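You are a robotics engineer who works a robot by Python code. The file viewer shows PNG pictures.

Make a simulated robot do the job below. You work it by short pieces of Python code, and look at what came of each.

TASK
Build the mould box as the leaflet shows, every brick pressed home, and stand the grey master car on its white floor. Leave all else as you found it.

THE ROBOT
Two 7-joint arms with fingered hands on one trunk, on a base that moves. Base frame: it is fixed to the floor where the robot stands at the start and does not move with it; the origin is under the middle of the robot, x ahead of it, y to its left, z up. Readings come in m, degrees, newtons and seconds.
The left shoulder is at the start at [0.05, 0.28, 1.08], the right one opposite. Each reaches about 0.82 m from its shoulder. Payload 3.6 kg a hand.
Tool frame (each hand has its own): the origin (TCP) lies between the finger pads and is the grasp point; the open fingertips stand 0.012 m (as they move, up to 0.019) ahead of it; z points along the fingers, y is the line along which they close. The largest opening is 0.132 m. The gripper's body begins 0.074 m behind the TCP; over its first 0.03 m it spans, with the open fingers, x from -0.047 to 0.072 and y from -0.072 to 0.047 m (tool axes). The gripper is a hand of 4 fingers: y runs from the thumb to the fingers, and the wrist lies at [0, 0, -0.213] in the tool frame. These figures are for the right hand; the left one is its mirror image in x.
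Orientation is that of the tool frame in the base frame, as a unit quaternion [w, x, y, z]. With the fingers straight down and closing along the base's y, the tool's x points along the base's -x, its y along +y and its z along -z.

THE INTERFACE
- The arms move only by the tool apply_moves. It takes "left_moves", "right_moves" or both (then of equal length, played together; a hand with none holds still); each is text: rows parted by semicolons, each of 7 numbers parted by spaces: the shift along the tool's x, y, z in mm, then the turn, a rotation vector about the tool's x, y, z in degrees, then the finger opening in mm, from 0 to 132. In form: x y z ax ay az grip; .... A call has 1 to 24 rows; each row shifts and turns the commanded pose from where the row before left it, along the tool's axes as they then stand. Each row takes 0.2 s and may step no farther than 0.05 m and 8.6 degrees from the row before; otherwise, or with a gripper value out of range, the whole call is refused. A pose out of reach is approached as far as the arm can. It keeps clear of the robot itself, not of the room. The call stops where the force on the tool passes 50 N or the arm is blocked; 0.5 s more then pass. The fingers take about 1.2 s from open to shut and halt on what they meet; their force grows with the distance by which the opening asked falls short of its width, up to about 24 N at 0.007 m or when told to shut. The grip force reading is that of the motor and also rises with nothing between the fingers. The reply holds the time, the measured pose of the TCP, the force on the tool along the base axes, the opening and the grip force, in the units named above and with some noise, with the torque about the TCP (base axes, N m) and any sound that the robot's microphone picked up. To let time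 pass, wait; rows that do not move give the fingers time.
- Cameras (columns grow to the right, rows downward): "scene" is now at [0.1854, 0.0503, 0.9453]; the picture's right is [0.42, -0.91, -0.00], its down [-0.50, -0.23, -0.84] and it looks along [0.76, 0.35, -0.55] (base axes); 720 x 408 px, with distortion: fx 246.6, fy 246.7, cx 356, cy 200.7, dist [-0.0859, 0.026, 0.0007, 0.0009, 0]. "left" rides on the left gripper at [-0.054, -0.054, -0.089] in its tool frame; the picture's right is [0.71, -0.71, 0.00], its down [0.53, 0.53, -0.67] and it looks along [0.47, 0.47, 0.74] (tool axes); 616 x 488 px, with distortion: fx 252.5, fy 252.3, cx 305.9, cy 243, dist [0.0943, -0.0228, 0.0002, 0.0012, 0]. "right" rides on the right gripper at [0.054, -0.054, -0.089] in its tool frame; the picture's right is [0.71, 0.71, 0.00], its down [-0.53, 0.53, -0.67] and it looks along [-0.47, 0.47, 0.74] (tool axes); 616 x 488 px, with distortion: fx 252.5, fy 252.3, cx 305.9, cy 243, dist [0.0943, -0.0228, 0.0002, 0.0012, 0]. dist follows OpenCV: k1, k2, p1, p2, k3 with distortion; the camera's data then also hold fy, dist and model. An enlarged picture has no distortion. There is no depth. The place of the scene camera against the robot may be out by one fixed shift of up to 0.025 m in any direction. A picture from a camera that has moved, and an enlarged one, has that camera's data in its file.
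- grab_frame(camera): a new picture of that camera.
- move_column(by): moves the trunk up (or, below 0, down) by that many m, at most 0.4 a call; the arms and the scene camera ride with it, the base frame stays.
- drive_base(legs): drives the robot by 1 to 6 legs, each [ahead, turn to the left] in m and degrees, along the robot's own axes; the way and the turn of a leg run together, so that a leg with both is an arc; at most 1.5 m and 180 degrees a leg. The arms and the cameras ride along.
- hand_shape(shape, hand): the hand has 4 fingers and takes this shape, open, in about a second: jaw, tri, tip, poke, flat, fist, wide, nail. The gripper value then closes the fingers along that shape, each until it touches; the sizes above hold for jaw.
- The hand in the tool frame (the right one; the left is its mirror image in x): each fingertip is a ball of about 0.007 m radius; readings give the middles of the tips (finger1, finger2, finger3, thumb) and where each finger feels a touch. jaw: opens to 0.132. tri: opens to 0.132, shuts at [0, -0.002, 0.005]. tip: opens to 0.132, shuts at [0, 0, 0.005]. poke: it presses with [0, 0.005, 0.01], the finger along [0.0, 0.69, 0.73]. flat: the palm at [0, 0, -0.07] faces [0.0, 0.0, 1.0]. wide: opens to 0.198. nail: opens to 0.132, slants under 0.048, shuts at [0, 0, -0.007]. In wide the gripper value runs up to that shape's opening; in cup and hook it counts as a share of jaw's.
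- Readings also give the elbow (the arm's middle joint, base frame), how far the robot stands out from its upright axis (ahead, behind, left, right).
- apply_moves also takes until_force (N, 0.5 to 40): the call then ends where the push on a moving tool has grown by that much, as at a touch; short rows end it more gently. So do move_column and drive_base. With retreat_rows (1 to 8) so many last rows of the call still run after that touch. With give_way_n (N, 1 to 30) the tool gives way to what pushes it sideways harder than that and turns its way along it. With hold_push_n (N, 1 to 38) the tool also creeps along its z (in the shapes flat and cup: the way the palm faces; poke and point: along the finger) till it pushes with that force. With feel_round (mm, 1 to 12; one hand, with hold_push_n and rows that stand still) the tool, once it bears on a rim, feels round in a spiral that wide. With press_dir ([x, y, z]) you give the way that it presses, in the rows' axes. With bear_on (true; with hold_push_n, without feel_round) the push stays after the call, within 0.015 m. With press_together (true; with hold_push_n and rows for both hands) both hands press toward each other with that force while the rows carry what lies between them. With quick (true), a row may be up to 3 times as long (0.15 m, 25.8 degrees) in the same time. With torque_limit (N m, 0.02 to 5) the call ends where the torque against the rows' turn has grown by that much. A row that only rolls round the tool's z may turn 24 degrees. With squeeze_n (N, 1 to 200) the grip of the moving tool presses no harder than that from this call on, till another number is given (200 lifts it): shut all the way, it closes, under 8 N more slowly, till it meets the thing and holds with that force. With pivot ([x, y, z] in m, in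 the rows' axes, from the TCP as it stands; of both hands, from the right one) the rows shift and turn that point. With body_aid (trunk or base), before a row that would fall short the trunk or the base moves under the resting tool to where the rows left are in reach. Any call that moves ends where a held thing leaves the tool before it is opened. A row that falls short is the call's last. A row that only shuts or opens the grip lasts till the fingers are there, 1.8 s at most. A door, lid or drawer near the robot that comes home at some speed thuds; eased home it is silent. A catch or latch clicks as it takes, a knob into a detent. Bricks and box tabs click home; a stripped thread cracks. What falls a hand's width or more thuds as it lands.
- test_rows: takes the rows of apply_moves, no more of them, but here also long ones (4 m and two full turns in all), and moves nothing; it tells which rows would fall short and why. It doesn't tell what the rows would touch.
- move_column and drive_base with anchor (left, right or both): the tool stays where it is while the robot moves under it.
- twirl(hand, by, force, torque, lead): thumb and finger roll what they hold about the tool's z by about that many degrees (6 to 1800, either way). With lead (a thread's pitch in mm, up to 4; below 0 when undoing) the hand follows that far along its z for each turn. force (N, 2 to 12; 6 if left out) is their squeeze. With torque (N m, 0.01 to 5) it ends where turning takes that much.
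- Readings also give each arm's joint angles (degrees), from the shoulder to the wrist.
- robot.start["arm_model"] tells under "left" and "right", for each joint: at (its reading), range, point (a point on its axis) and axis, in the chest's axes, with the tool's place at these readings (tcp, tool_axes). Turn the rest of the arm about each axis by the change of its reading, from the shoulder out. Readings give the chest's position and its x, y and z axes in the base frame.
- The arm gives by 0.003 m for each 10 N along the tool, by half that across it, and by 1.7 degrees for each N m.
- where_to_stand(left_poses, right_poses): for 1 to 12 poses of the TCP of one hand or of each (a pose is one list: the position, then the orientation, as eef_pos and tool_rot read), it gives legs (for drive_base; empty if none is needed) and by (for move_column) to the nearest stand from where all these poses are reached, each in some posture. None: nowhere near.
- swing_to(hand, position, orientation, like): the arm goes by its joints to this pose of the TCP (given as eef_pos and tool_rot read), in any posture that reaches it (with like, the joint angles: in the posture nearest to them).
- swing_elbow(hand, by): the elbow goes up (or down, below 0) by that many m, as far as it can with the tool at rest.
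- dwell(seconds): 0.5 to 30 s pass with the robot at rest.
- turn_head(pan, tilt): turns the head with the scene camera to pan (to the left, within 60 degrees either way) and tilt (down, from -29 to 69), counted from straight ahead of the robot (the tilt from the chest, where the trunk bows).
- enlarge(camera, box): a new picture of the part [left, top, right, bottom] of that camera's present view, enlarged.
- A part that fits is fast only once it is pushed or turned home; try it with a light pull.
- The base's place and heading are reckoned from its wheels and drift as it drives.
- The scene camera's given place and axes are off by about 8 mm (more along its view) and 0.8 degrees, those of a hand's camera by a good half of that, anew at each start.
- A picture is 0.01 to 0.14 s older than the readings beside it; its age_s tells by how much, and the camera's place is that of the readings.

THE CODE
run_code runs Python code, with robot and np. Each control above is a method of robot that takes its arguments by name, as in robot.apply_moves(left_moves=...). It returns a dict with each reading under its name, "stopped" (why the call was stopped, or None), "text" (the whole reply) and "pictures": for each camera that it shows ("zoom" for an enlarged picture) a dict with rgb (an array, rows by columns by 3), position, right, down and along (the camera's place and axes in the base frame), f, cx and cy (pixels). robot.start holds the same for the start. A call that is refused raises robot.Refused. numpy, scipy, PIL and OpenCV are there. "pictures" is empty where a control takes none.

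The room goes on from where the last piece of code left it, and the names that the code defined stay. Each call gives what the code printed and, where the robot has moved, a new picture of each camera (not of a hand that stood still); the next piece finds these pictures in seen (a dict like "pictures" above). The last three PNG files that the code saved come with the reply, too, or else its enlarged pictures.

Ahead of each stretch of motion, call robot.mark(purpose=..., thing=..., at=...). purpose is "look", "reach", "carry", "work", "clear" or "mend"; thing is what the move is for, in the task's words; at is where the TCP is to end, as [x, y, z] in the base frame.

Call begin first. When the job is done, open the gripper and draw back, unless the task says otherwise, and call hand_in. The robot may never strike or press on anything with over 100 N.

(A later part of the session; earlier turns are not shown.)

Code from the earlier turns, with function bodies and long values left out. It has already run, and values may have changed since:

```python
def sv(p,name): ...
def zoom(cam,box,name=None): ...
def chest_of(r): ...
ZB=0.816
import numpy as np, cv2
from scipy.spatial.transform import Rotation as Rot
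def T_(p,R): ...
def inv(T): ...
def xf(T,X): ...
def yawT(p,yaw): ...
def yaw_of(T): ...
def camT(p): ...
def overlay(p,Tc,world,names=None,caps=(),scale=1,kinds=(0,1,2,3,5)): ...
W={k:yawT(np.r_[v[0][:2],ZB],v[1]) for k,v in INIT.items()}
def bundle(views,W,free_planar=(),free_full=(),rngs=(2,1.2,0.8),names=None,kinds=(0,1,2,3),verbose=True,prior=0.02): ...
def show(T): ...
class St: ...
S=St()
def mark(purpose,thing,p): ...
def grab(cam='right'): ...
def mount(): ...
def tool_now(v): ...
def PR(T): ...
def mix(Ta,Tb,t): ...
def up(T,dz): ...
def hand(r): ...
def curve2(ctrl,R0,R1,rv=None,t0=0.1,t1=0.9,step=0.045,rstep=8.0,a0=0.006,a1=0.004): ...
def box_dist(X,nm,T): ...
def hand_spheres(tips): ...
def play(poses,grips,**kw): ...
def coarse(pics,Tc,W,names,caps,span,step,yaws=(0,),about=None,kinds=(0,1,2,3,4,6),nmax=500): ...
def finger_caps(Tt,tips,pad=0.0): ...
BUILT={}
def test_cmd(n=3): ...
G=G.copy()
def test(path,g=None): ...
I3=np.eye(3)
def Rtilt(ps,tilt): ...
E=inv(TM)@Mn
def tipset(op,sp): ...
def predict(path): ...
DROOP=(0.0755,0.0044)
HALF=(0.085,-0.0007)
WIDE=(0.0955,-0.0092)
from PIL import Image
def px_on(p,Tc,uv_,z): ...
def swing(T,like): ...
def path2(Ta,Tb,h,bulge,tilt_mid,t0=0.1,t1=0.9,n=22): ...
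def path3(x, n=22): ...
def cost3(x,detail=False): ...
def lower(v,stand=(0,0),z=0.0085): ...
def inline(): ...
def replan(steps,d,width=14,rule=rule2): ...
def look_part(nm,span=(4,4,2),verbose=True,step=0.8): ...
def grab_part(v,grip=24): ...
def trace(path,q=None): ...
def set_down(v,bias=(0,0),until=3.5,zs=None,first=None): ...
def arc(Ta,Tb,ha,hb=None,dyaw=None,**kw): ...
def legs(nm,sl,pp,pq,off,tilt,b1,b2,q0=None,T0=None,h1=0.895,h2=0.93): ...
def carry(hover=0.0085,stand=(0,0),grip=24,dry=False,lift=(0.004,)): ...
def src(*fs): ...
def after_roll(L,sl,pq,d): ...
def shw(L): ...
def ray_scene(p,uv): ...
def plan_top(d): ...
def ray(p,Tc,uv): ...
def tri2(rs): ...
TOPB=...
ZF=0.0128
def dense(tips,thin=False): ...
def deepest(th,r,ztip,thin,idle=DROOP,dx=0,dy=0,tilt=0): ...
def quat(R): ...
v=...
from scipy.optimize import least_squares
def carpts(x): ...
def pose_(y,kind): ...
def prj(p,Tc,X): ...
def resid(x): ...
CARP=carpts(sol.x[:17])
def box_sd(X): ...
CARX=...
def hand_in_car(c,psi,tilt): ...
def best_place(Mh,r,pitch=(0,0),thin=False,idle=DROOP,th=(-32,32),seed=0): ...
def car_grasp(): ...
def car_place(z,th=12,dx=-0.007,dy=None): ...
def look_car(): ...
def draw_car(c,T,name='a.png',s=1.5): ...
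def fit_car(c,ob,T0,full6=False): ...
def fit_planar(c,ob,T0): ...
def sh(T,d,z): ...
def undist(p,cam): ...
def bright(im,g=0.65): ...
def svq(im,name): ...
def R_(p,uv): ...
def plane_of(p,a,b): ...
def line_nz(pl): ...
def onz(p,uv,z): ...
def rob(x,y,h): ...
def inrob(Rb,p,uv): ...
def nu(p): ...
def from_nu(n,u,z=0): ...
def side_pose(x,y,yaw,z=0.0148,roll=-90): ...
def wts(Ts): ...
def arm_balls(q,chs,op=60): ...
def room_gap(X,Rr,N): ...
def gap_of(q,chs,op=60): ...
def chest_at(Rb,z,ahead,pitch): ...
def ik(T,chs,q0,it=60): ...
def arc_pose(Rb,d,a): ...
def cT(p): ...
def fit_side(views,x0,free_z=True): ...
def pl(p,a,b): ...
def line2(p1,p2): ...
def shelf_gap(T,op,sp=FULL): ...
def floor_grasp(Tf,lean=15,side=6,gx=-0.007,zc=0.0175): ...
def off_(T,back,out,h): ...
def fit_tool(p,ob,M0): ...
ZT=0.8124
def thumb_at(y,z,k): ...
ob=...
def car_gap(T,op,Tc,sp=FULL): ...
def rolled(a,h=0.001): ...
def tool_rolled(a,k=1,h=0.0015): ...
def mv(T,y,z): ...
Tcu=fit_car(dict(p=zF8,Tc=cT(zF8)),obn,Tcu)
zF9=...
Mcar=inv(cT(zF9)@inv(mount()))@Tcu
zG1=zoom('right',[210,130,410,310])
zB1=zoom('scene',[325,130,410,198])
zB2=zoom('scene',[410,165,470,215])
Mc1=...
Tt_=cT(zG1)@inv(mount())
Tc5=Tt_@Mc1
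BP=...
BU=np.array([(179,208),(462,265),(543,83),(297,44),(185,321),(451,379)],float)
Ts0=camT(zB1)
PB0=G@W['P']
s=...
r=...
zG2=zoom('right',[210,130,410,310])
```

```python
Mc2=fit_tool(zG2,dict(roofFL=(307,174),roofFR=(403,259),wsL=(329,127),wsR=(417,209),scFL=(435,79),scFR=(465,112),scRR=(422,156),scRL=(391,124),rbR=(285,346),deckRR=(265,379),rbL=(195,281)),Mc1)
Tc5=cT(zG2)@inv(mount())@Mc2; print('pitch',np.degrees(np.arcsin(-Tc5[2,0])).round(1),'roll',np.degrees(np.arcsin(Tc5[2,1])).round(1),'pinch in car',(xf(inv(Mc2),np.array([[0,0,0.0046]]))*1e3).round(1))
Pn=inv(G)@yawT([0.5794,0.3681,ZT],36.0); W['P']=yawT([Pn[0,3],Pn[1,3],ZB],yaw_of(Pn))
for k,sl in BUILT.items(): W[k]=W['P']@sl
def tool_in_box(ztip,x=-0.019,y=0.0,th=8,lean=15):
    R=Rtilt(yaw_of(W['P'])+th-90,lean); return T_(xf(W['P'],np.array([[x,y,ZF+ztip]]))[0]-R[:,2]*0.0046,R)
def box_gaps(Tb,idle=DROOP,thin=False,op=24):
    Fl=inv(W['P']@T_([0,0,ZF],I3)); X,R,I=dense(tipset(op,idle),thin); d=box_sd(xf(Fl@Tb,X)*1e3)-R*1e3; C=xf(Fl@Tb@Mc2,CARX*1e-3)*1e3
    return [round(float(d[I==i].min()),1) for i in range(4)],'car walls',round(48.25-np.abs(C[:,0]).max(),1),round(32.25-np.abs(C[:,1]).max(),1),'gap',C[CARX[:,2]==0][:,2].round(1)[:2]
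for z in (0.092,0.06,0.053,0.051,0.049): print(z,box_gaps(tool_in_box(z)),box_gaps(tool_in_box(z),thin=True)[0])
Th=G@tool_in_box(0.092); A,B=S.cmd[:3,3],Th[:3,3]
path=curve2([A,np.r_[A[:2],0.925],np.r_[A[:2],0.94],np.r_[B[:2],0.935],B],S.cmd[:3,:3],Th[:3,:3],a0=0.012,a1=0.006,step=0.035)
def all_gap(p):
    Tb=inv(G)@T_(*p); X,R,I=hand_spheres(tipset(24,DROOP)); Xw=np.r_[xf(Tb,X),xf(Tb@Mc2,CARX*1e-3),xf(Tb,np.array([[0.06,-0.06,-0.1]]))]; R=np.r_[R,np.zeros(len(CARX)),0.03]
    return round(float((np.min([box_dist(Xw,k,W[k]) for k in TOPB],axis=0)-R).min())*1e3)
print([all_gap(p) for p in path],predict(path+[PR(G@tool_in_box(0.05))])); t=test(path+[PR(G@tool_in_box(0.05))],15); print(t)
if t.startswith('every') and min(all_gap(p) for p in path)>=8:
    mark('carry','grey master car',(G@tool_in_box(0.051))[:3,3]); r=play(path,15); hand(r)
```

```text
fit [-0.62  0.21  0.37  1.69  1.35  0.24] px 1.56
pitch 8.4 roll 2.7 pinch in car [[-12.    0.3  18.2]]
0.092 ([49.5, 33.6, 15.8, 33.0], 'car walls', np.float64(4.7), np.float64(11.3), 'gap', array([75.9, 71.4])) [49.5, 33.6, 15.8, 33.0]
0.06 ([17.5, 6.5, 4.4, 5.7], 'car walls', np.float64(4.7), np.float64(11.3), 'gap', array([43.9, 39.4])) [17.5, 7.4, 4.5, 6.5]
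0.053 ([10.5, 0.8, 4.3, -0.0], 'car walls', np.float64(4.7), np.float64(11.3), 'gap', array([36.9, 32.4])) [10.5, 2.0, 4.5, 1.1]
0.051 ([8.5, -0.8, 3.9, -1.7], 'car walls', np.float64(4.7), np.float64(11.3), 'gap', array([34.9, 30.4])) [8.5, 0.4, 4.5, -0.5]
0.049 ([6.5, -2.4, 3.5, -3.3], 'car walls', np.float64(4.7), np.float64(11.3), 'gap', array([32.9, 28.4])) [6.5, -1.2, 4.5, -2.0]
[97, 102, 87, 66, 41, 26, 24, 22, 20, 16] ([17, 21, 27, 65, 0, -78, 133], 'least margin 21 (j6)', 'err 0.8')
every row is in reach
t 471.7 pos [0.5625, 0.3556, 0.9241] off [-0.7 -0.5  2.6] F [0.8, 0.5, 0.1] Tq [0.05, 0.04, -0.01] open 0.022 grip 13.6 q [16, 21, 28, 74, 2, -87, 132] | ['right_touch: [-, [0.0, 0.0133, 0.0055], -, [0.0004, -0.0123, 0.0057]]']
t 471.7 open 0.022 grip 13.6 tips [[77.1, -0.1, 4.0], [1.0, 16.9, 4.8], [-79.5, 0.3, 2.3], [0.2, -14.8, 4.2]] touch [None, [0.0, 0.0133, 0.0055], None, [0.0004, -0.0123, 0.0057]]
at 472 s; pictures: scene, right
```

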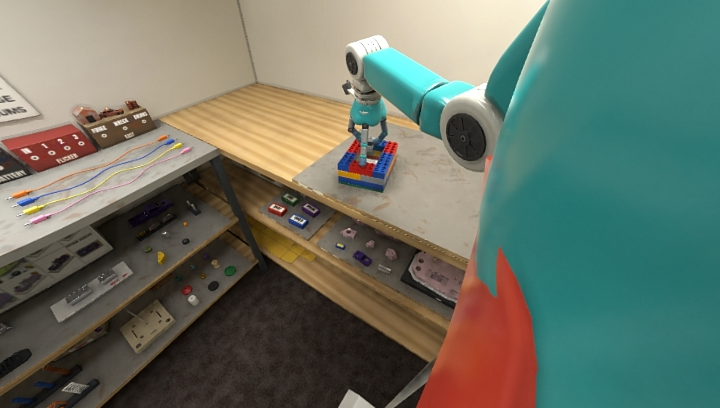

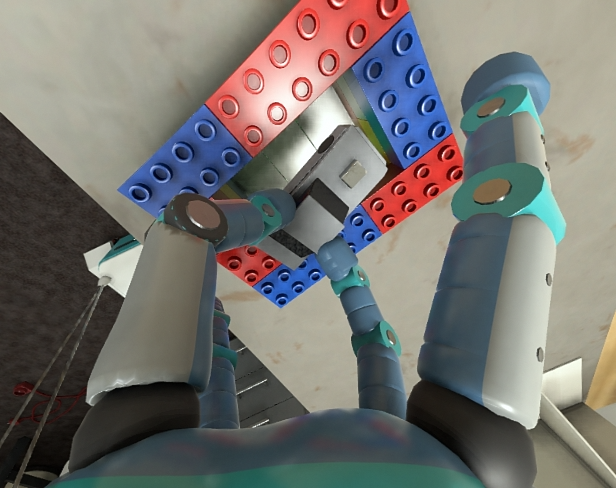

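```python
def look_box(span=(7,7,3),yaws=(-1.5,0,1.5),Mc=None):
    full=grab('right'); near=['P']+list(BUILT); boxes=[[100,60,340,250],[230,0,470,190],[210,130,470,335]]
    v=dict(pics=[zoom('right',b) for b in boxes],rep=camT(full),full=full,tips=S.r['right_fingertips'],names=near); v['Tc']=inv(G)@v['rep']@E; T0=v['Tc'].copy()
    def caps():
        c=finger_caps(tool_now(v),v['tips'])
        if Mc is not None:
            Tc=tool_now(v)@Mc; c+=[(xf(Tc,np.array([-0.028,y,0.008])),xf(Tc,np.array([0.029,y,0.007])),0.0115) for y in (-0.008,0.008)]+[(xf(Tc,np.array([-0.012,0,0.012])),xf(Tc,np.array([0,0,0.012])),0.015)]
        return c
    v['caps']=caps(); D,s=coarse(v['pics'],v['Tc'],W,near,v['caps'],span,1.0,yaws=yaws,about=tool_now(v)[:3,3],nmax=350); v['Tc']=inv(D)@v['Tc']; v['caps']=caps()
    bundle([v],W,rngs=(1.3,0.9,0.6,0.4),kinds=(0,1,2,3,4,6)); v['caps']=caps(); print('score',round(s,2),'seen-read',show(T_(v['Tc'][:3,3]-T0[:3,3],v['Tc'][:3,:3]@T0[:3,:3].T))); return v
v=look_box(Mc=Mc2)
Image.fromarray(overlay(v['pics'][1],v['Tc'],W,caps=v['caps'],scale=1,kinds=(0,1,2,3))).save('a.png')
zG3=zoom('right',[210,130,410,310]); sv(zG3,'c.png'); sv(zoom('scene',[325,110,410,198]),'d.png')
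print('tips in box',(xf(inv(W['P'])@tool_now(v),np.array([[0,0,0.0046]]))[0]-[0,0,ZF]).round(4)*1e3,box_gaps(tool_now(v)))
```

```text
Traceback (most recent call last):
  File "code295", line 11, in <module>
    v=look_box(Mc=Mc2)
  File "code295", line 10, in look_box
    bundle([v],W,rngs=(1.3,0.9,0.6,0.4),kinds=(0,1,2,3,4,6)); v['caps']=caps(); print('score',round(s,2),'seen-read',show(T_(v['Tc'][:3,3]-T0[:3,3],v['Tc'][:3,:3]@T0[:3,:3].T))); return v
    ~~~~~~^^^^^^^^^^^^^^^^^^^^^^^^^^^^^^^^^^^^^^^^^^^^^^^^^^
TypeError: resid() takes 1 positional argument but 2 were given
at 472 s; pictures: 1745_zoom.png, 1746_zoom.png, 1747_zoom.png
```

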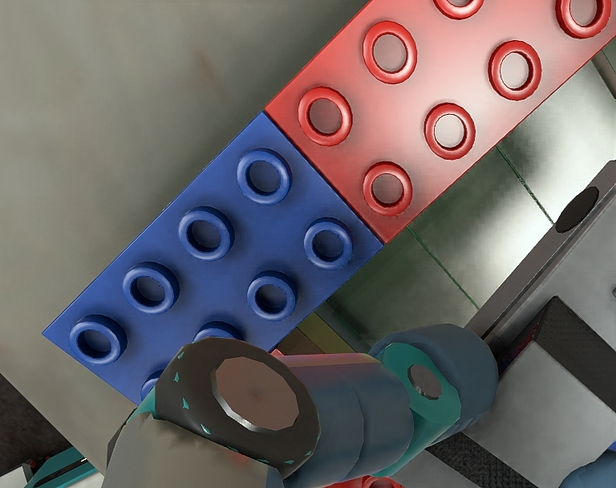

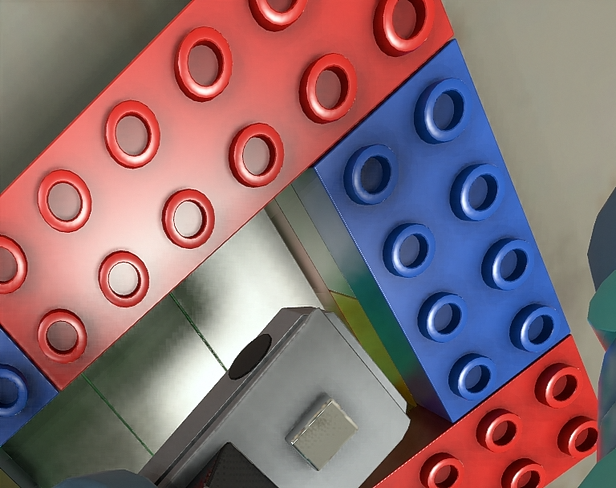

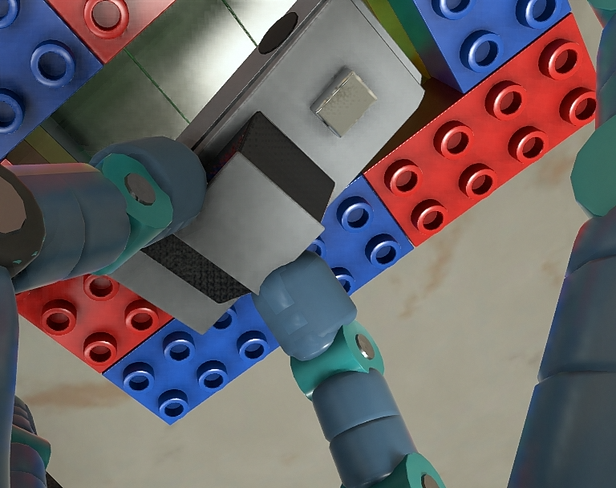

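```python
zz=[zoom('right',b) for b in ([100,60,340,250],[230,0,470,190],[210,130,470,335])]
OBX=[(0,(41,334),(-79.75,63.75)),(0,(264,111),(-16,63.75)),(0,(384,244),(-16,32.25)),(1,(62,391),(-16,32.25)),(1,(314,166),(48.25,32)),(1,(457,38),(79.75,32)),(1,(452,423),(48.25,-32)),(1,(572,335),(79.75,-32)),
     (2,(170,424),(-79.75,-63.75)),(2,(104,373),(-79.75,-32)),(2,(414,247),(16,-63.75)),(2,(362,175),(16,-32.25))]
def box_pnp(zz,OBX,P0):
    mk=lambda y:P0@T_(y[:3]*1e-3,Rot.from_rotvec(np.radians(y[3:])).as_matrix())
    f=lambda y:np.concatenate([prj(zz[i],cT(zz[i]),xf(mk(y),np.array([[*xy,64.]])*1e-3))[0]-uv for i,uv,xy in OBX])
    s=least_squares(f,np.zeros(6),loss='soft_l1'); print('box fit',s.x.round(2),'px',np.sqrt(np.mean(s.fun**2)).round(2)); return mk(s.x)
Pseen=box_pnp(zz,OBX,G@W['P'])
Tt_=cT(zz[0])@inv(mount()); Tb_now=W['P']@inv(Pseen)@Tt_
print('tips in box',((xf(inv(W['P'])@Tb_now,np.array([[0,0,0.0046]]))[0]-[0,0,ZF])*1e3).round(1),box_gaps(Tb_now)); print('cmd-read',((S.cmd[:3,3]-Tt_[:3,3])*1e3).round(1))
zG3=zoom('right',[210,130,410,310]); sv(zG3,'c.png'); sv(zoom('scene',[325,110,410,198]),'d.png')
```

```text
box fit [-5.38 -0.22  0.31  0.56 -0.02  0.38] px 1.13
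tips in box [-14.5   1.3  94.1] ([51.5, 35.6, 15.1, 34.7], 'car walls', np.float64(9.2), np.float64(10.0), 'gap', array([77.9, 73.3]))
cmd-read [ 0.6  0.6 -2.4]
at 472 s; pictures: c.png, d.png
```

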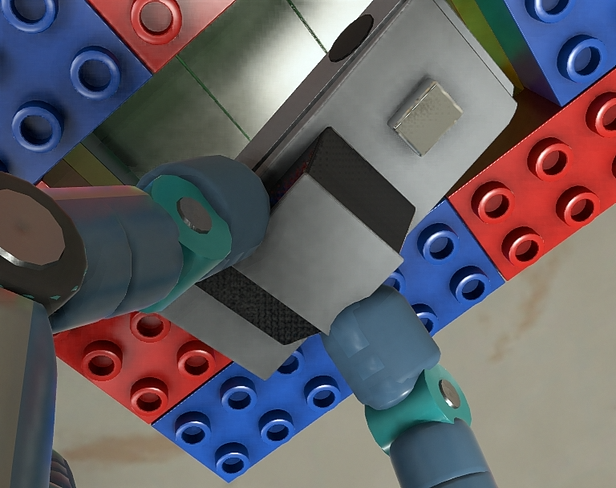

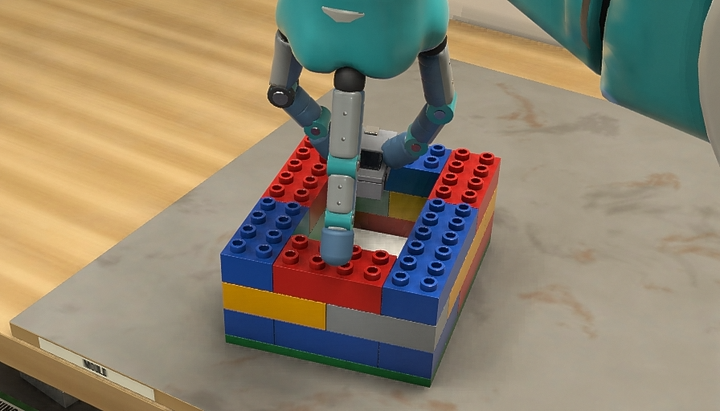

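```python
Pn=inv(G)@Pseen; W['P']=yawT([Pn[0,3],Pn[1,3],ZB],yaw_of(Pn))
for k,sl in BUILT.items(): W[k]=W['P']@sl
dc=(S.cmd[:3,3]-Tt_[:3,3])*0.6
def cmd_box(z,**kw): T=G@tool_in_box(z,th=10,y=-0.0004,**kw); T[:3,3]+=dc; return T
print(box_gaps(tool_in_box(0.06,th=10,y=-0.0004)),box_gaps(tool_in_box(0.051,th=10,y=-0.0004)))
mark('carry','grey master car',cmd_box(0.051)[:3,3])
r=play([PR(cmd_box(z)) for z in (0.087,0.077,0.068)],15)
if not r['stopped'] and np.linalg.norm(r['right_wrist_force'])<2.2:
    r=play([PR(cmd_box(z)) for z in (0.063,0.058,0.055,0.053,0.051,0.0495,0.048,0.0465)],15,until_force=2.5); hand(r)
Tb_now=inv(G)@cT(grab('right'))@inv(mount()); print('tips in box',((xf(inv(W['P'])@Tb_now,np.array([[0,0,0.0046]]))[0]-[0,0,ZF])*1e3).round(1),box_gaps(Tb_now))
sv(zoom('right',[150,60,470,340]),'c.png'); sv(zoom('scene',[325,125,410,198]),'d.png')
```

```text
([17.5, 6.7, 4.0, 6.1], 'car walls', np.float64(4.3), np.float64(10.3), 'gap', array([43.9, 39.4])) ([8.5, -0.6, 3.5, -1.1], 'car walls', np.float64(4.3), np.float64(10.3), 'gap', array([34.9, 30.4]))
t 472.6 pos [0.5602, 0.3524, 0.8981] off [ 0.5 -0.3  2. ] F [0.0, 0.6, -0.2] Tq [0.01, 0.0, -0.02] open 0.0221 grip 12.9 q [16, 20, 27, 71, 2, -82, 130] | ['right_touch: [-, [0.0001, 0.0131, 0.0048], -, [-0.0004, -0.0127, 0.0051]]']
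t 474.5 pos [0.5572, 0.3552, 0.876] off [-2.5  2.5  1.4] F [0.4, -0.2, 0.9] Tq [-0.04, -0.01, -0.01] open 0.0221 grip 13.3 q [17, 20, 27, 66, 1, -78, 130] | ['right_touch: [-, [-0.0002, 0.0131, 0.0048], -, [0.0, -0.0121, 0.0045]]']
t 474.5 open 0.0221 grip 13.3 tips [[76.1, -0.8, 4.1], [1.0, 16.9, 4.8], [-81.6, -0.1, 2.3], [0.2, -16.4, 4.1]] touch [None, [-0.0002, 0.0131, 0.0048], None, [0.0, -0.0121, 0.0045]]
tips in box [-18.8   1.6  44.8] ([2.7, -5.0, 1.9, -6.7], 'car walls', np.float64(4.5), np.float64(8.1), 'gap', array([28.8, 24.3]))
at 475 s; pictures: scene, right, c.png, d.png
```

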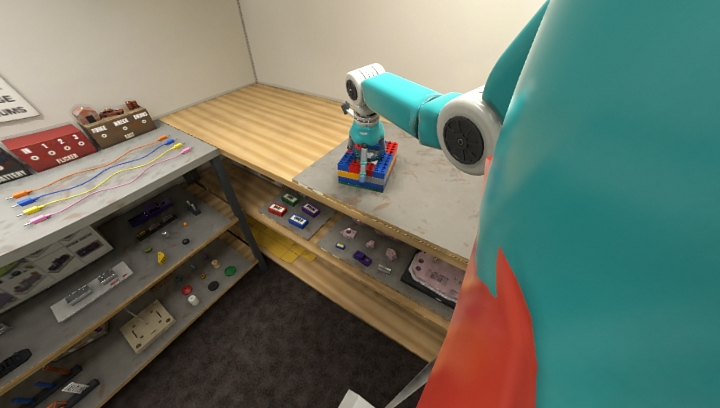

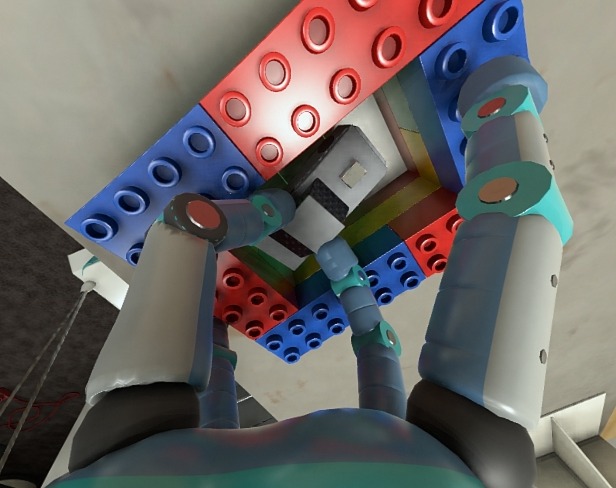

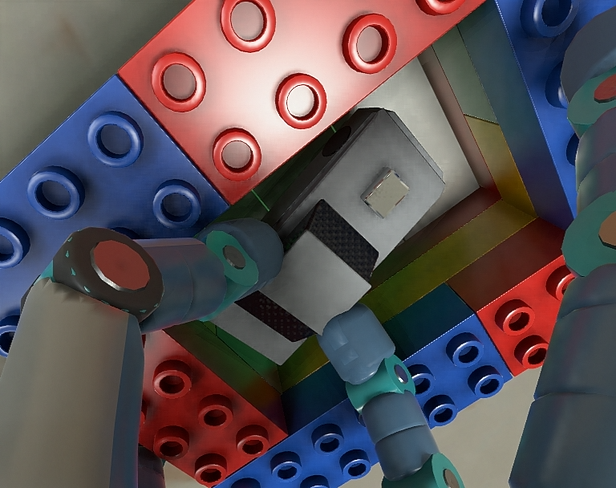

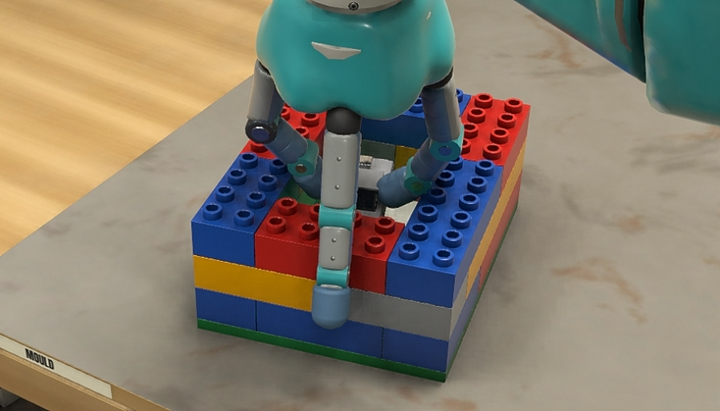

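```python
dy_=(G@W['P'])[:3,1]*-0.0014
def deeper(d,k=1): T=up(S.cmd,-d); T[:3,3]+=dy_*k; return PR(T)
r=play([deeper(0.001,0.6)]+[deeper(d) for d in (0.0025,0.004,0.0055,0.007,0.0085,0.010,0.0115,0.013)],15,until_force=2.0); hand(r)
Tb_now=inv(G)@cT(grab('right'))@inv(mount()); print('tips in box',((xf(inv(W['P'])@Tb_now,np.array([[0,0,0.0046]]))[0]-[0,0,ZF])*1e3).round(1),box_gaps(Tb_now))
sv(zoom('right',[150,60,470,340]),'c.png'); sv(zoom('scene',[325,125,410,198]),'d.png')
```

```text
t 475.6 pos [0.5586, 0.3524, 0.8758] off [-1.9  0.9 14.2] F [-0.3, 0.8, 2.0] Tq [-0.05, -0.05, 0.08] open 0.022 grip 13.0 q [16, 20, 27, 66, 1, -78, 130] | ['right_touch: [-, [0.0007, 0.0131, 0.0049], -, [0.0001, -0.0123, 0.0061]]', "stopped in row 3 (right hand): the force on the tool changed by as much as was asked; the commanded pose now lies on the row's line, as far along as the tool got"]
t 475.6 open 0.022 grip 13.0 tips [[76.1, -0.8, 4.1], [0.4, 15.9, 4.0], [-81.6, -0.1, 2.3], [0.3, -16.3, 4.4]] touch [None, [0.0007, 0.0131, 0.0049], None, [0.0001, -0.0123, 0.0061]]
tips in box [-18.8   1.3  45.6] ([3.5, -4.4, 2.0, -6.0], 'car walls', np.float64(4.5), np.float64(8.3), 'gap', array([29.6, 25.1]))
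at 476 s; pictures: scene, c.png, d.png
```

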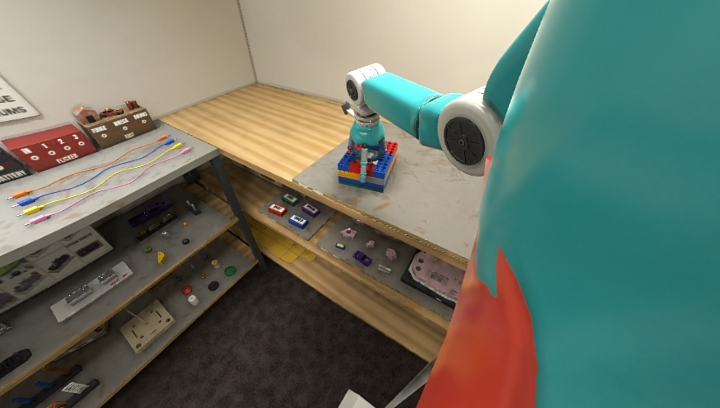

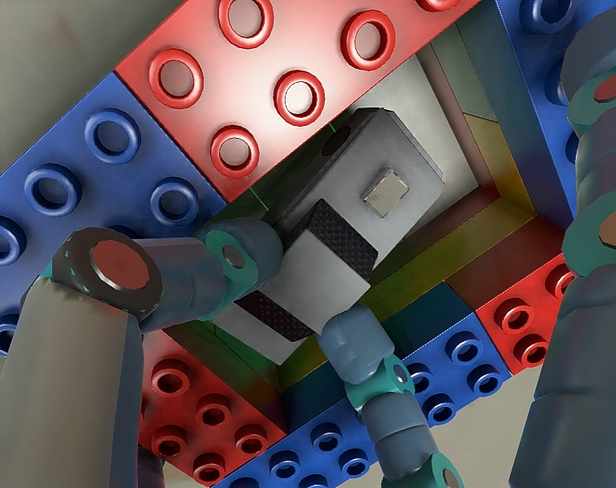

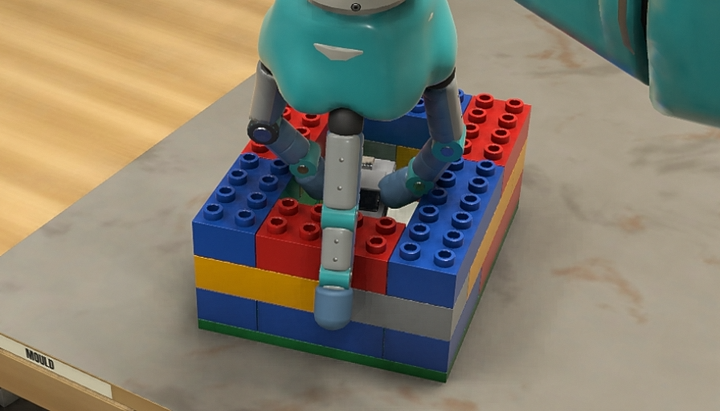

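```python
S.cmd[:3,3]=test_cmd(); T0=S.cmd.copy(); P=np.array(S.r['right_eef_pos']); print((T0[:3,3]-P)*1e3)
mark('clear','grey master car',T0[:3,3]+[0,0,0.06])
r=play([PR(up(T0,z)) for z in (0.0015,0.002,0.005,0.014,0.03,0.048,0.058)],[28,28,28,28,28,40,50]); hand(r)
zH=zoom('right',[170,40,450,300]); sv(zH,'c.png'); sv(zoom('scene',[325,125,410,198]),'d.png')
```

```text
[ 1.168  -0.9606  0.2369]
t 477.4 pos [0.5593, 0.3517, 0.9329] off [-0.5  0.3 -1.1] F [0.5, -0.4, -0.1] Tq [-0.01, 0.0, -0.01] open 0.0503 grip 0.0 q [16, 20, 28, 78, 2, -89, 129] | []
t 477.4 open 0.0503 grip 0.0 tips [[96.4, -0.2, -8.7], [-0.2, 30.7, 5.3], [-93.3, 0.4, -6.2], [0.9, -31.9, 4.0]] touch None
at 477 s; pictures: scene, right, c.png, d.png
```

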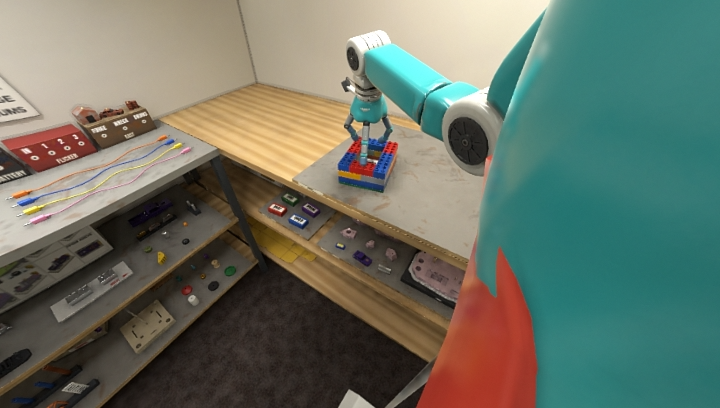

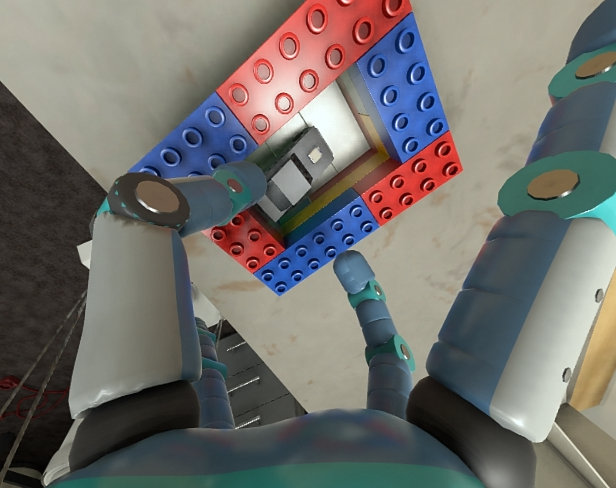

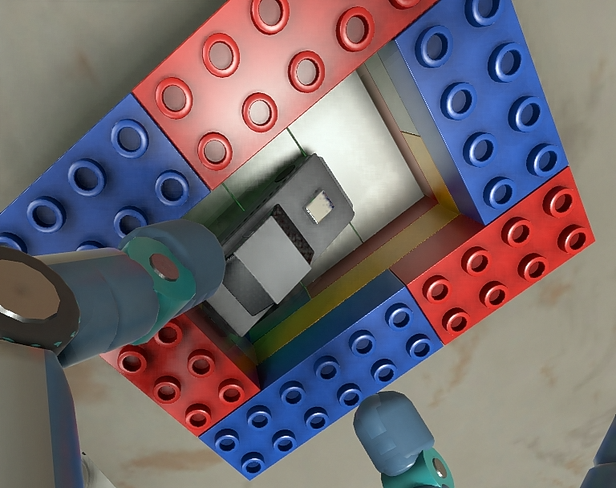

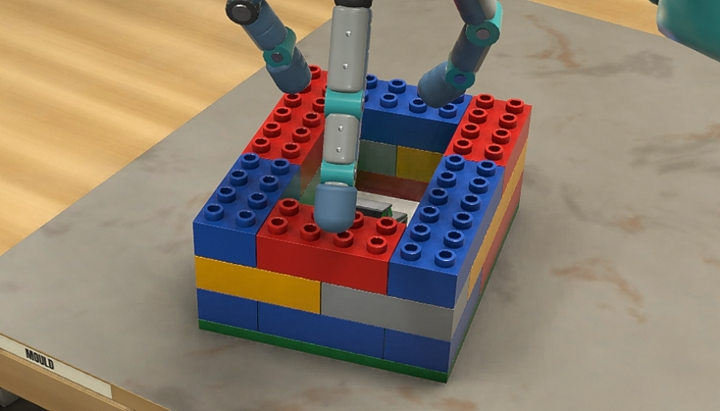

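```python
zH2=zoom('right',[250,115,350,230]); sv(zH2,'c.png'); print(zH2['rgb'].shape)
Pseen2=box_pnp([zH],[(0,(132,93),(-16,63.75)),(0,(211,189),(-16,32.25)),(0,(394,39),(48.25,32)),(0,(484,224),(48.25,-32)),(0,(570,165),(79.75,-32)),(0,(595,241),(79.75,-63.75)),(0,(445,344),(16,-63.75)),(0,(406,285),(16,-32.25)),(0,(250,480),(-79.75,-63.75)),(0,(199,435),(-79.75,-32)),(0,(260,387),(-48.25,-32))],G@W['P'])
Tguess=Pseen2@yawT([-0.008,0.002,ZF],10); print({k:prj(zH2,cT(zH2),xf(Tguess,x[None]))[0].round().astype(int).tolist() for k,x in CARP.items()})
```

```text
(488, 616, 3)
box fit [ 1.2  -2.21 -0.11 -0.12 -0.27  0.26] px 1.04
{'roofFL': [243, 152], 'roofRL': [169, 239], 'wsL': [271, 111], 'rbL': [139, 266], 'deckRL': [96, 290], 'botRL': [94, 266], 'scFL': [374, 68], 'scRL': [335, 113], 'roofFR': [348, 250], 'roofRR': [276, 329], 'wsR': [367, 204], 'rbR': [238, 346], 'deckRR': [219, 387], 'botRR': [215, 363], 'scFR': [406, 101], 'scRR': [367, 145]}
at 477 s; pictures: c.png
```

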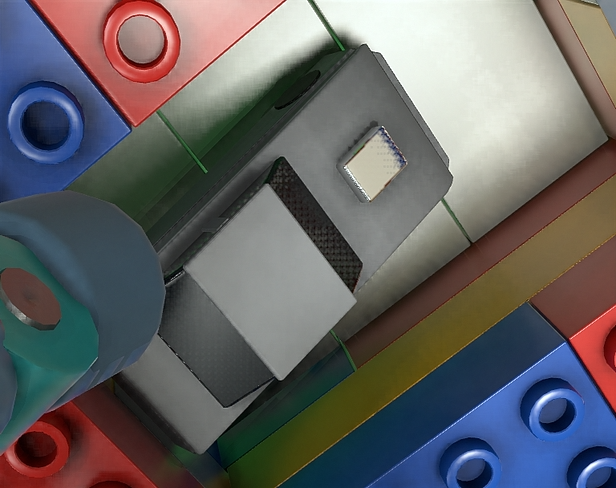

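```python
obH=dict(roofFL=(268,184),roofFR=(355,300),roofRR=(279,379),roofRL=(186,265),wsL=(282,157),wsR=(362,263),rbR=(226,407),deckRR=(203,456),deckRL=(113,383),scFL=(381,125),scFR=(406,161),scRR=(369,201),scRL=(342,165))
TcB=fit_car(dict(p=zH2,Tc=cT(zH2)),obH,Tguess,full6=True); L=inv(Pseen2@T_([0,0,ZF],I3))@TcB
print('in box',(L[:3,3]*1e3).round(1),'yaw pitch roll',Rot.from_matrix(L[:3,:3]).as_euler('ZYX',degrees=True).round(1)); print((xf(L,CARX*1e-3)*1e3).round(1))
draw_car(dict(p=zH2,Tc=cT(zH2)),TcB,s=1); sv(zoom('scene',[350,145,390,175]),'d.png')
```

```text
car fit [-9.98 -1.27 13.37 -9.22  3.43 22.61] px 11.56
in box [-17.6  -1.   13.4] yaw pitch roll [ 1.  22.8  1.7]
[[-48.7  13.3  26.8]
 [-43.6  13.   38.8]
 [ 14.6  10.6   0.1]
 [ 18.5  10.3   9.3]
 [ 10.9  14.3   1.8]
 [ 14.8  14.1  11. ]
 [-48.5 -16.3  26. ]
 [-43.5 -16.6  38. ]
 [ 14.7 -11.4  -0.5]
 [ 18.6 -11.6   8.7]
 [ 11.1 -15.3   1. ]
 [ 14.9 -15.5  10.2]]
at 477 s; pictures: a.png, d.png
```

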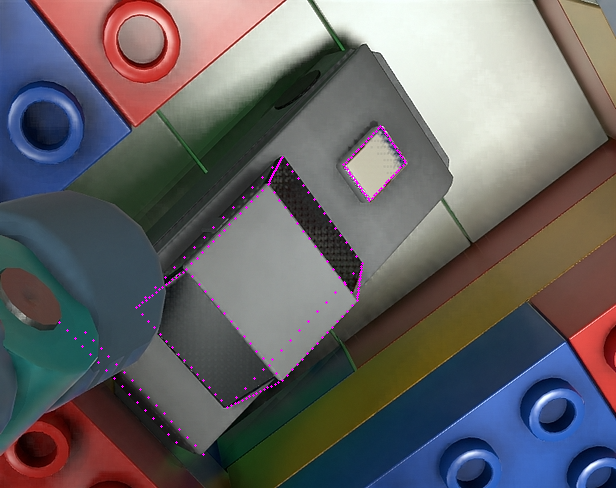

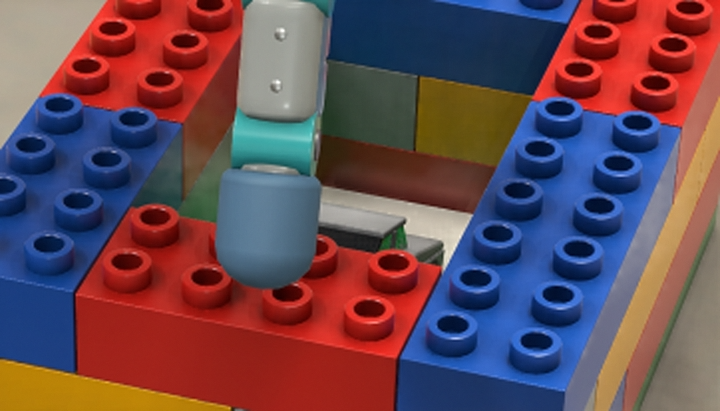

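```python
Pn=inv(G)@Pseen2; W['P']=yawT([Pn[0,3],Pn[1,3],ZB],yaw_of(Pn))
for k,sl in BUILT.items(): W[k]=W['P']@sl
Tt_=cT(zH2)@inv(mount()); dc=(S.cmd[:3,3]-Tt_[:3,3])*0.6; print(dc.round(4))
def tb(z,x=-0.033,th=2,lean=13): return tool_in_box(z,x=x,y=-0.001,th=th,lean=lean)
def cb(z,**kw): T=G@tb(z,**kw); T[:3,3]+=dc; return T
for z in (0.06,0.044,0.040,0.037,0.034): print(z,box_gaps(tb(z),idle=WIDE,op=3)[0],box_gaps(tb(z),idle=HALF,op=3)[0])
p1=[PR(mix(S.cmd,cb(0.075),0.3)),PR(mix(S.cmd,cb(0.075),0.75)),PR(cb(0.069)),PR(cb(0.058)),PR(cb(0.051))]
p2=[PR(cb(z)) for z in (0.047,0.044,0.042,0.040,0.0385,0.037)]; t=test(p1+p2,4); print(t)
if t.startswith('every'):
    mark('mend','grey master car',cb(0.038)[:3,3]); r=play(p1,[20,4,4,4,4]); hand(r)
    Tb_now=inv(G)@cT(grab('right'))@inv(mount()); print('tips in box',((xf(inv(W['P'])@Tb_now,np.array([[0,0,0.0046]]))[0]-[0,0,ZF])*1e3).round(1))
    if not r['stopped'] and np.linalg.norm(r['right_wrist_force'])<2.2:
        r=play(p2,4,until_force=7); hand(r)
    zH3=zoom('right',[190,90,440,330]); sv(zH3,'c.png')
    Tb_now=inv(G)@cT(zH3)@inv(mount()); print('tips in box',((xf(inv(W['P'])@Tb_now,np.array([[0,0,0.0046]]))[0]-[0,0,ZF])*1e3).round(1))
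```

```text
[-0.0008  0.0001  0.0003]
0.06 [32.7, 8.8, 32.8, 9.7] [22.5, 8.8, 27.1, 9.7]
0.044 [16.8, -2.8, 23.5, -0.9] [7.0, -2.8, 20.5, -0.9]
0.04 [12.8, -4.9, 21.1, -3.1] [3.3, -4.9, 18.8, -3.1]
0.037 [9.8, -6.6, 19.4, -4.6] [0.8, -6.6, 17.6, -4.6]
0.034 [6.8, -8.2, 17.7, -6.2] [-1.2, -8.2, 16.3, -6.2]
every row is in reach
t 478.9 pos [0.5503, 0.3435, 0.88] off [ 0.3  0.8 -0.9] F [-0.3, 0.2, -0.5] Tq [-0.01, 0.01, -0.01] open 0.0072 grip 4.9 q [17, 18, 29, 68, -2, -82, 136] | []
t 478.9 open 0.0072 grip 4.9 tips [[96.4, -0.2, -8.7], [0.3, 11.5, 5.0], [-91.6, -0.9, -6.2], [-0.2, -8.7, 4.8]] touch None
tips in box [-32.1  -1.3  50.7]
t 480.5 pos [0.5492, 0.3424, 0.8744] off [-0.8 -0.3  7.5] F [-1.4, -0.2, 3.0] Tq [0.02, 0.01, -0.03] open 0.0031 grip 0.0 q [17, 18, 29, 67, -2, -81, 136] | ['right_touch: [-, [-0.0029, 0.0071, 0.0132], -, [-0.0019, -0.0089, 0.0127]]', "stopped in row 5 (right hand): the force on the tool changed by as much as was asked; the commanded pose now lies on the row's line, as far along as the tool got"]
t 480.5 open 0.0031 grip 0.0 tips [[94.7, -0.1, -8.4], [0.0, 8.2, 4.6], [-91.6, -0.9, -6.2], [-0.1, -7.6, 5.1]] touch [None, [-0.0029, 0.0071, 0.0132], None, [-0.0019, -0.0089, 0.0127]]
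tips in box [-34.6  -0.3  44.9]
at 480 s; pictures: scene, right, c.png
```

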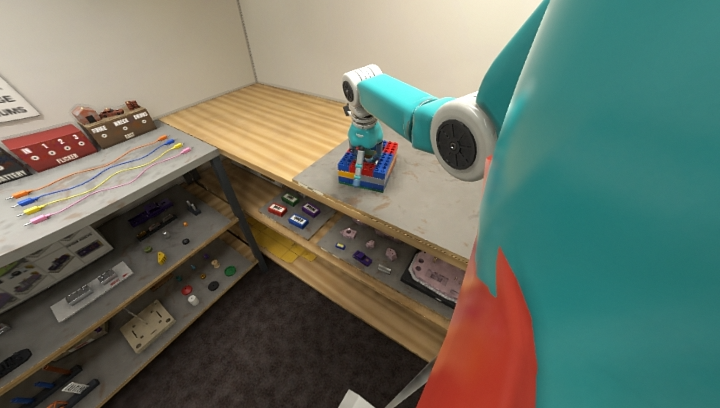

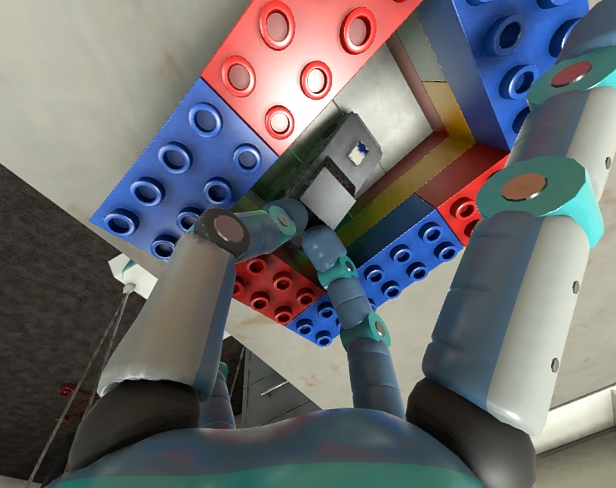

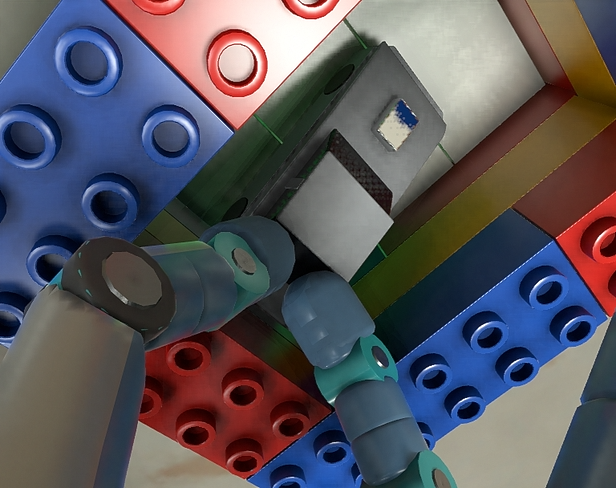

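```python
def car_in_box(p,ob,T0):
    T=fit_car(dict(p=p,Tc=cT(p)),ob,T0,full6=True); L=inv(G@W['P']@T_([0,0,ZF],I3))@T
    print('in box',(L[:3,3]*1e3).round(1),'yaw pitch roll',Rot.from_matrix(L[:3,:3]).as_euler('ZYX',degrees=True).round(1)); return T
TcB=car_in_box(zH3,dict(roofFL=(326,154),roofFR=(393,221),roofRR=(348,282),roofRL=(276,217),wsL=(333,132),wsR=(392,188),scFL=(401,98),scFR=(418,121),scRR=(395,153),scRL=(378,128)),TcB)
S.cmd[:3,3]=test_cmd(); print((S.cmd[:3,3]-np.array(S.r['right_eef_pos']))*1e3)
r=play([PR(up(S.cmd,-d)) for d in (0.001,0.002,0.003,0.004,0.005,0.006,0.006)],4,until_force=13); hand(r)
zH4=zoom('right',[190,90,440,330]); sv(zH4,'c.png')
Tb_now=inv(G)@cT(zH4)@inv(mount()); print('tips in box',((xf(inv(W['P'])@Tb_now,np.array([[0,0,0.0046]]))[0]-[0,0,ZF])*1e3).round(1))
```

```text
car fit [-0.37 -1.5  -1.38  0.67 -2.52 -2.03] px 1.56
in box [-18.6  -2.4  12. ] yaw pitch roll [ 1.6 20.5 -0.7]
[ 0.4031 -0.2516 -1.5125]
t 482.4 pos [0.5479, 0.344, 0.8743] off [-1.7  1.9  7.4] F [-1.9, -3.1, 13.2] Tq [0.0, 0.01, 0.0] open 0.0042 grip 0.1 q [18, 18, 29, 66, -2, -80, 136] | ['right_touch: [-, [-0.0019, 0.0063, 0.0119], -, [-0.0026, -0.0098, 0.0129]]']
t 482.4 open 0.0042 grip 0.1 tips [[94.7, -0.1, -8.4], [0.0, 8.2, 4.6], [-91.6, -0.9, -6.2], [-0.1, -7.6, 5.1]] touch [None, [-0.0019, 0.0063, 0.0119], None, [-0.0026, -0.0098, 0.0129]]
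tips in box [-35.    0.3  43.4]
at 482 s; pictures: scene, c.png
```

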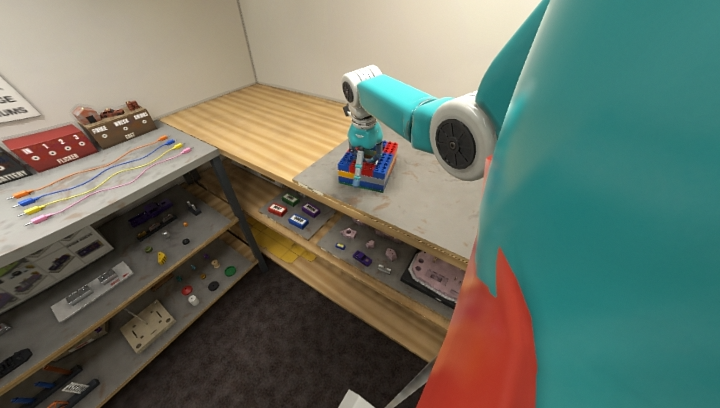

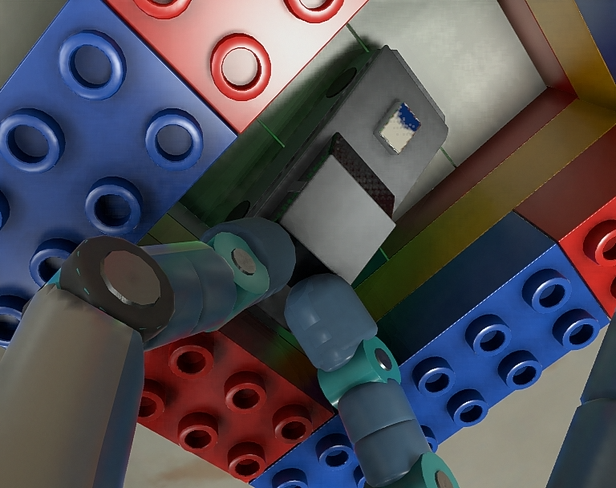

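```python
S.cmd[:3,3]=test_cmd(); P=np.array(S.r['right_eef_pos']); T0=T_(P,S.cmd[:3,:3])
def finger_pose(x,y,z,lean=38,tilt=-6,th=0):
    R=Rtilt(yaw_of(W['P'])+th-90,tilt)@Rot.from_euler('x',lean,degrees=True).as_matrix()
    return T_(xf(W['P'],np.array([[x,y,ZF*1e3+z]])*1e-3)[0]-R@np.array([0,0.0725,0.005]),R)
def wide_gaps(Tb,idle=WIDE,op=132):
    Fl=inv(W['P']@T_([0,0,ZF],I3)); X,R,I=dense(tipset(op,idle)); R=np.maximum(R,0.0088); d=box_sd(xf(Fl@Tb,X)*1e3)-R*1e3
    return [round(float(d[I==i].min()),1) for i in range(4)]
print(np.round(xf(inv(W['P']),xf(finger_pose(30,0,9),np.array(tipset(132,WIDE))))*1e3-[0,0,12.8]))
for lean in (32,36,40):
    for tilt in (0,-4,-8):
        T=finger_pose(33,0,9,lean,tilt); q,e=ik(G@T,chest_of(S.r),np.array(S.r['right_joint angles']))
        print(lean,tilt,wide_gaps(T),wide_gaps(T,HALF),'rel',wide_gaps(finger_pose(36,0,17,lean,tilt))[1],q.round().astype(int).tolist(),round(e,3),gap_of(q,chest_of(S.r),132)['leaf'])
mark('mend','grey master car',(G@finger_pose(33,0,9))[:3,3])
r=play([PR(up(T0,z)) for z in (0.0,0.006,0.018,0.034,0.044)],4); hand(r)
zH5=zoom('right',[190,70,440,310]); sv(zH5,'c.png')
```

```text
[[131.  48.  55.]
 [ 30.  -0.   9.]
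 [-59.  48.  75.]
 [ 39. 115.  98.]]
32 0 [26.4, 3.9, -4.0, 57.3] [23.7, 3.9, -8.8, 57.3] rel 1.5 [35, 38, 49, 11, 33, -52, 99] 0.0 (274, 'upper')
32 -4 [26.1, 0.9, 2.0, 56.8] [24.1, 0.9, -4.7, 56.8] rel -0.9 [37, 38, 72, 12, 11, -58, 97] 0.012 (275, 'upper')
32 -8 [26.3, -2.1, 8.3, 56.5] [24.6, -2.1, -0.3, 56.5] rel -3.4 [39, 32, 90, 25, -5, -68, 96] 0.029 (279, 'upper')
36 0 [28.8, 3.3, 0.0, 59.3] [25.6, 3.3, -7.8, 59.3] rel 1.5 [30, 34, 50, 23, 37, -56, 99] 0.0 (255, 'upper')
36 -4 [28.2, 0.8, 5.7, 58.8] [26.1, 0.8, -1.4, 58.8] rel -1.0 [36, 35, 80, 18, 10, -61, 93] 0.009 (269, 'upper')
36 -8 [28.1, -2.3, 11.9, 58.5] [26.5, -2.3, 3.6, 58.5] rel -3.5 [37, 37, 88, 16, 3, -64, 94] 0.021 (272, 'upper')
40 0 [30.1, 0.2, 3.3, 60.9] [27.7, 0.2, -3.9, 60.9] rel 1.4 [27, 33, 51, 27, 42, -58, 96] 0.0 (245, 'upper')
40 -4 [29.4, 0.1, 9.1, 60.4] [27.9, 0.1, 2.5, 60.4] rel -1.1 [33, 36, 75, 17, 21, -60, 90] 0.006 (262, 'upper')
40 -8 [29.3, -2.2, 15.3, 60.2] [28.1, -2.2, 7.3, 60.2] rel -3.5 [35, 37, 87, 16, 10, -64, 90] 0.018 (266, 'upper')
t 483.9 pos [0.5479, 0.3443, 0.9203] off [0.  0.3 2. ] F [1.0, -0.2, -0.4] Tq [0.02, 0.0, 0.0] open 0.0042 grip 0.0 q [17, 18, 30, 76, -2, -90, 135] | []
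t 483.9 open 0.0042 grip 0.0 tips [[94.7, -0.1, -8.4], [-0.3, 8.8, 4.5], [-93.0, -0.2, -5.8], [0.0, -9.1, 5.3]] touch None
at 484 s; pictures: scene, right, c.png
```

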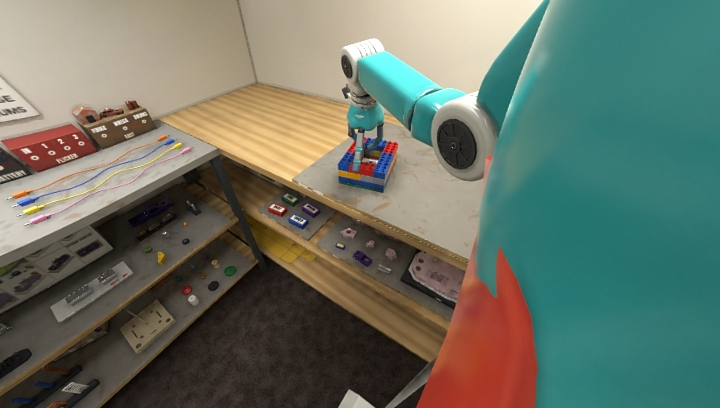

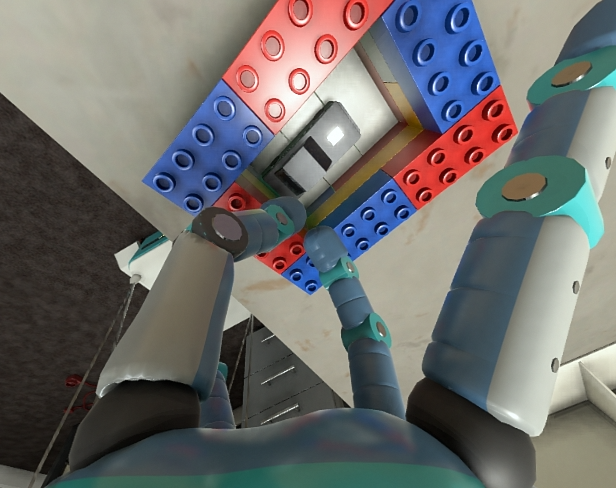

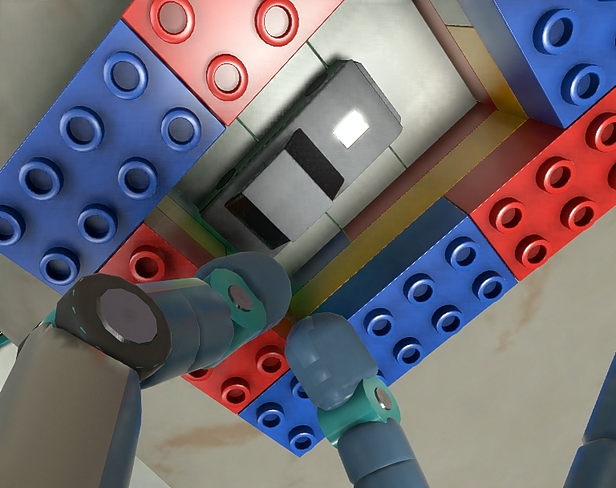

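```python
fr=robot.grab_frame(camera='right')
print(fr['text'][:1500])
from PIL import Image
Image.fromarray(fr['pictures']['right']['rgb']).save('a.png')
```

```text
taken
at 484 s; pictures: a.png
```

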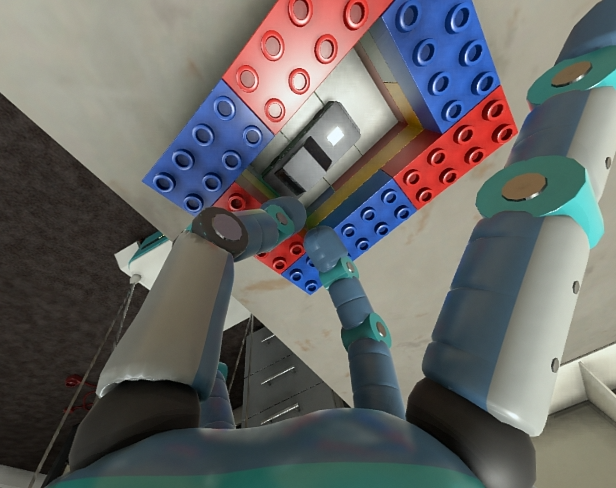

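```python
zV=zoom('right',[245,70,395,220],'a.png')
zW=zoom('right',[130,0,530,310],'b.png')
print(zV['rgb'].shape,zW['rgb'].shape)
try:
    print(ob)
except Exception as e: print(e)
obH5=dict(roofFL=(287,149), roofFR=(334,200), roofRR=(291,238), roofRL=(242,192), wsL=(301,128), wsR=(345,180), rbL=(224,205), rbR=(270,250), scFL=(356,107), scFR=(370,125), scRR=(348,149), scRL=(333,130))
try:
    Tv=car_in_box(zH5,obH5,TcB)
except Exception as e: print('err',e)
```

```text
(488, 616, 3) (488, 616, 3)
{'botRR': (147, 371), 'deckRR': (87, 334), 'wsR': (227, 141), 'wsL': (218, 104), 'roofFL': (163, 110), 'roofFR': (166, 152), 'scFL': (271, 28), 'scRL': (235, 74), 'rbR': (110, 292)}
car fit [  8.87   3.31  -8.38  -2.07   3.7  -19.48] px 1.3
in box [-13.3   1.    1. ] yaw pitch roll [-0.8  1.   2.5]
at 484 s; pictures: a.png, b.png
```

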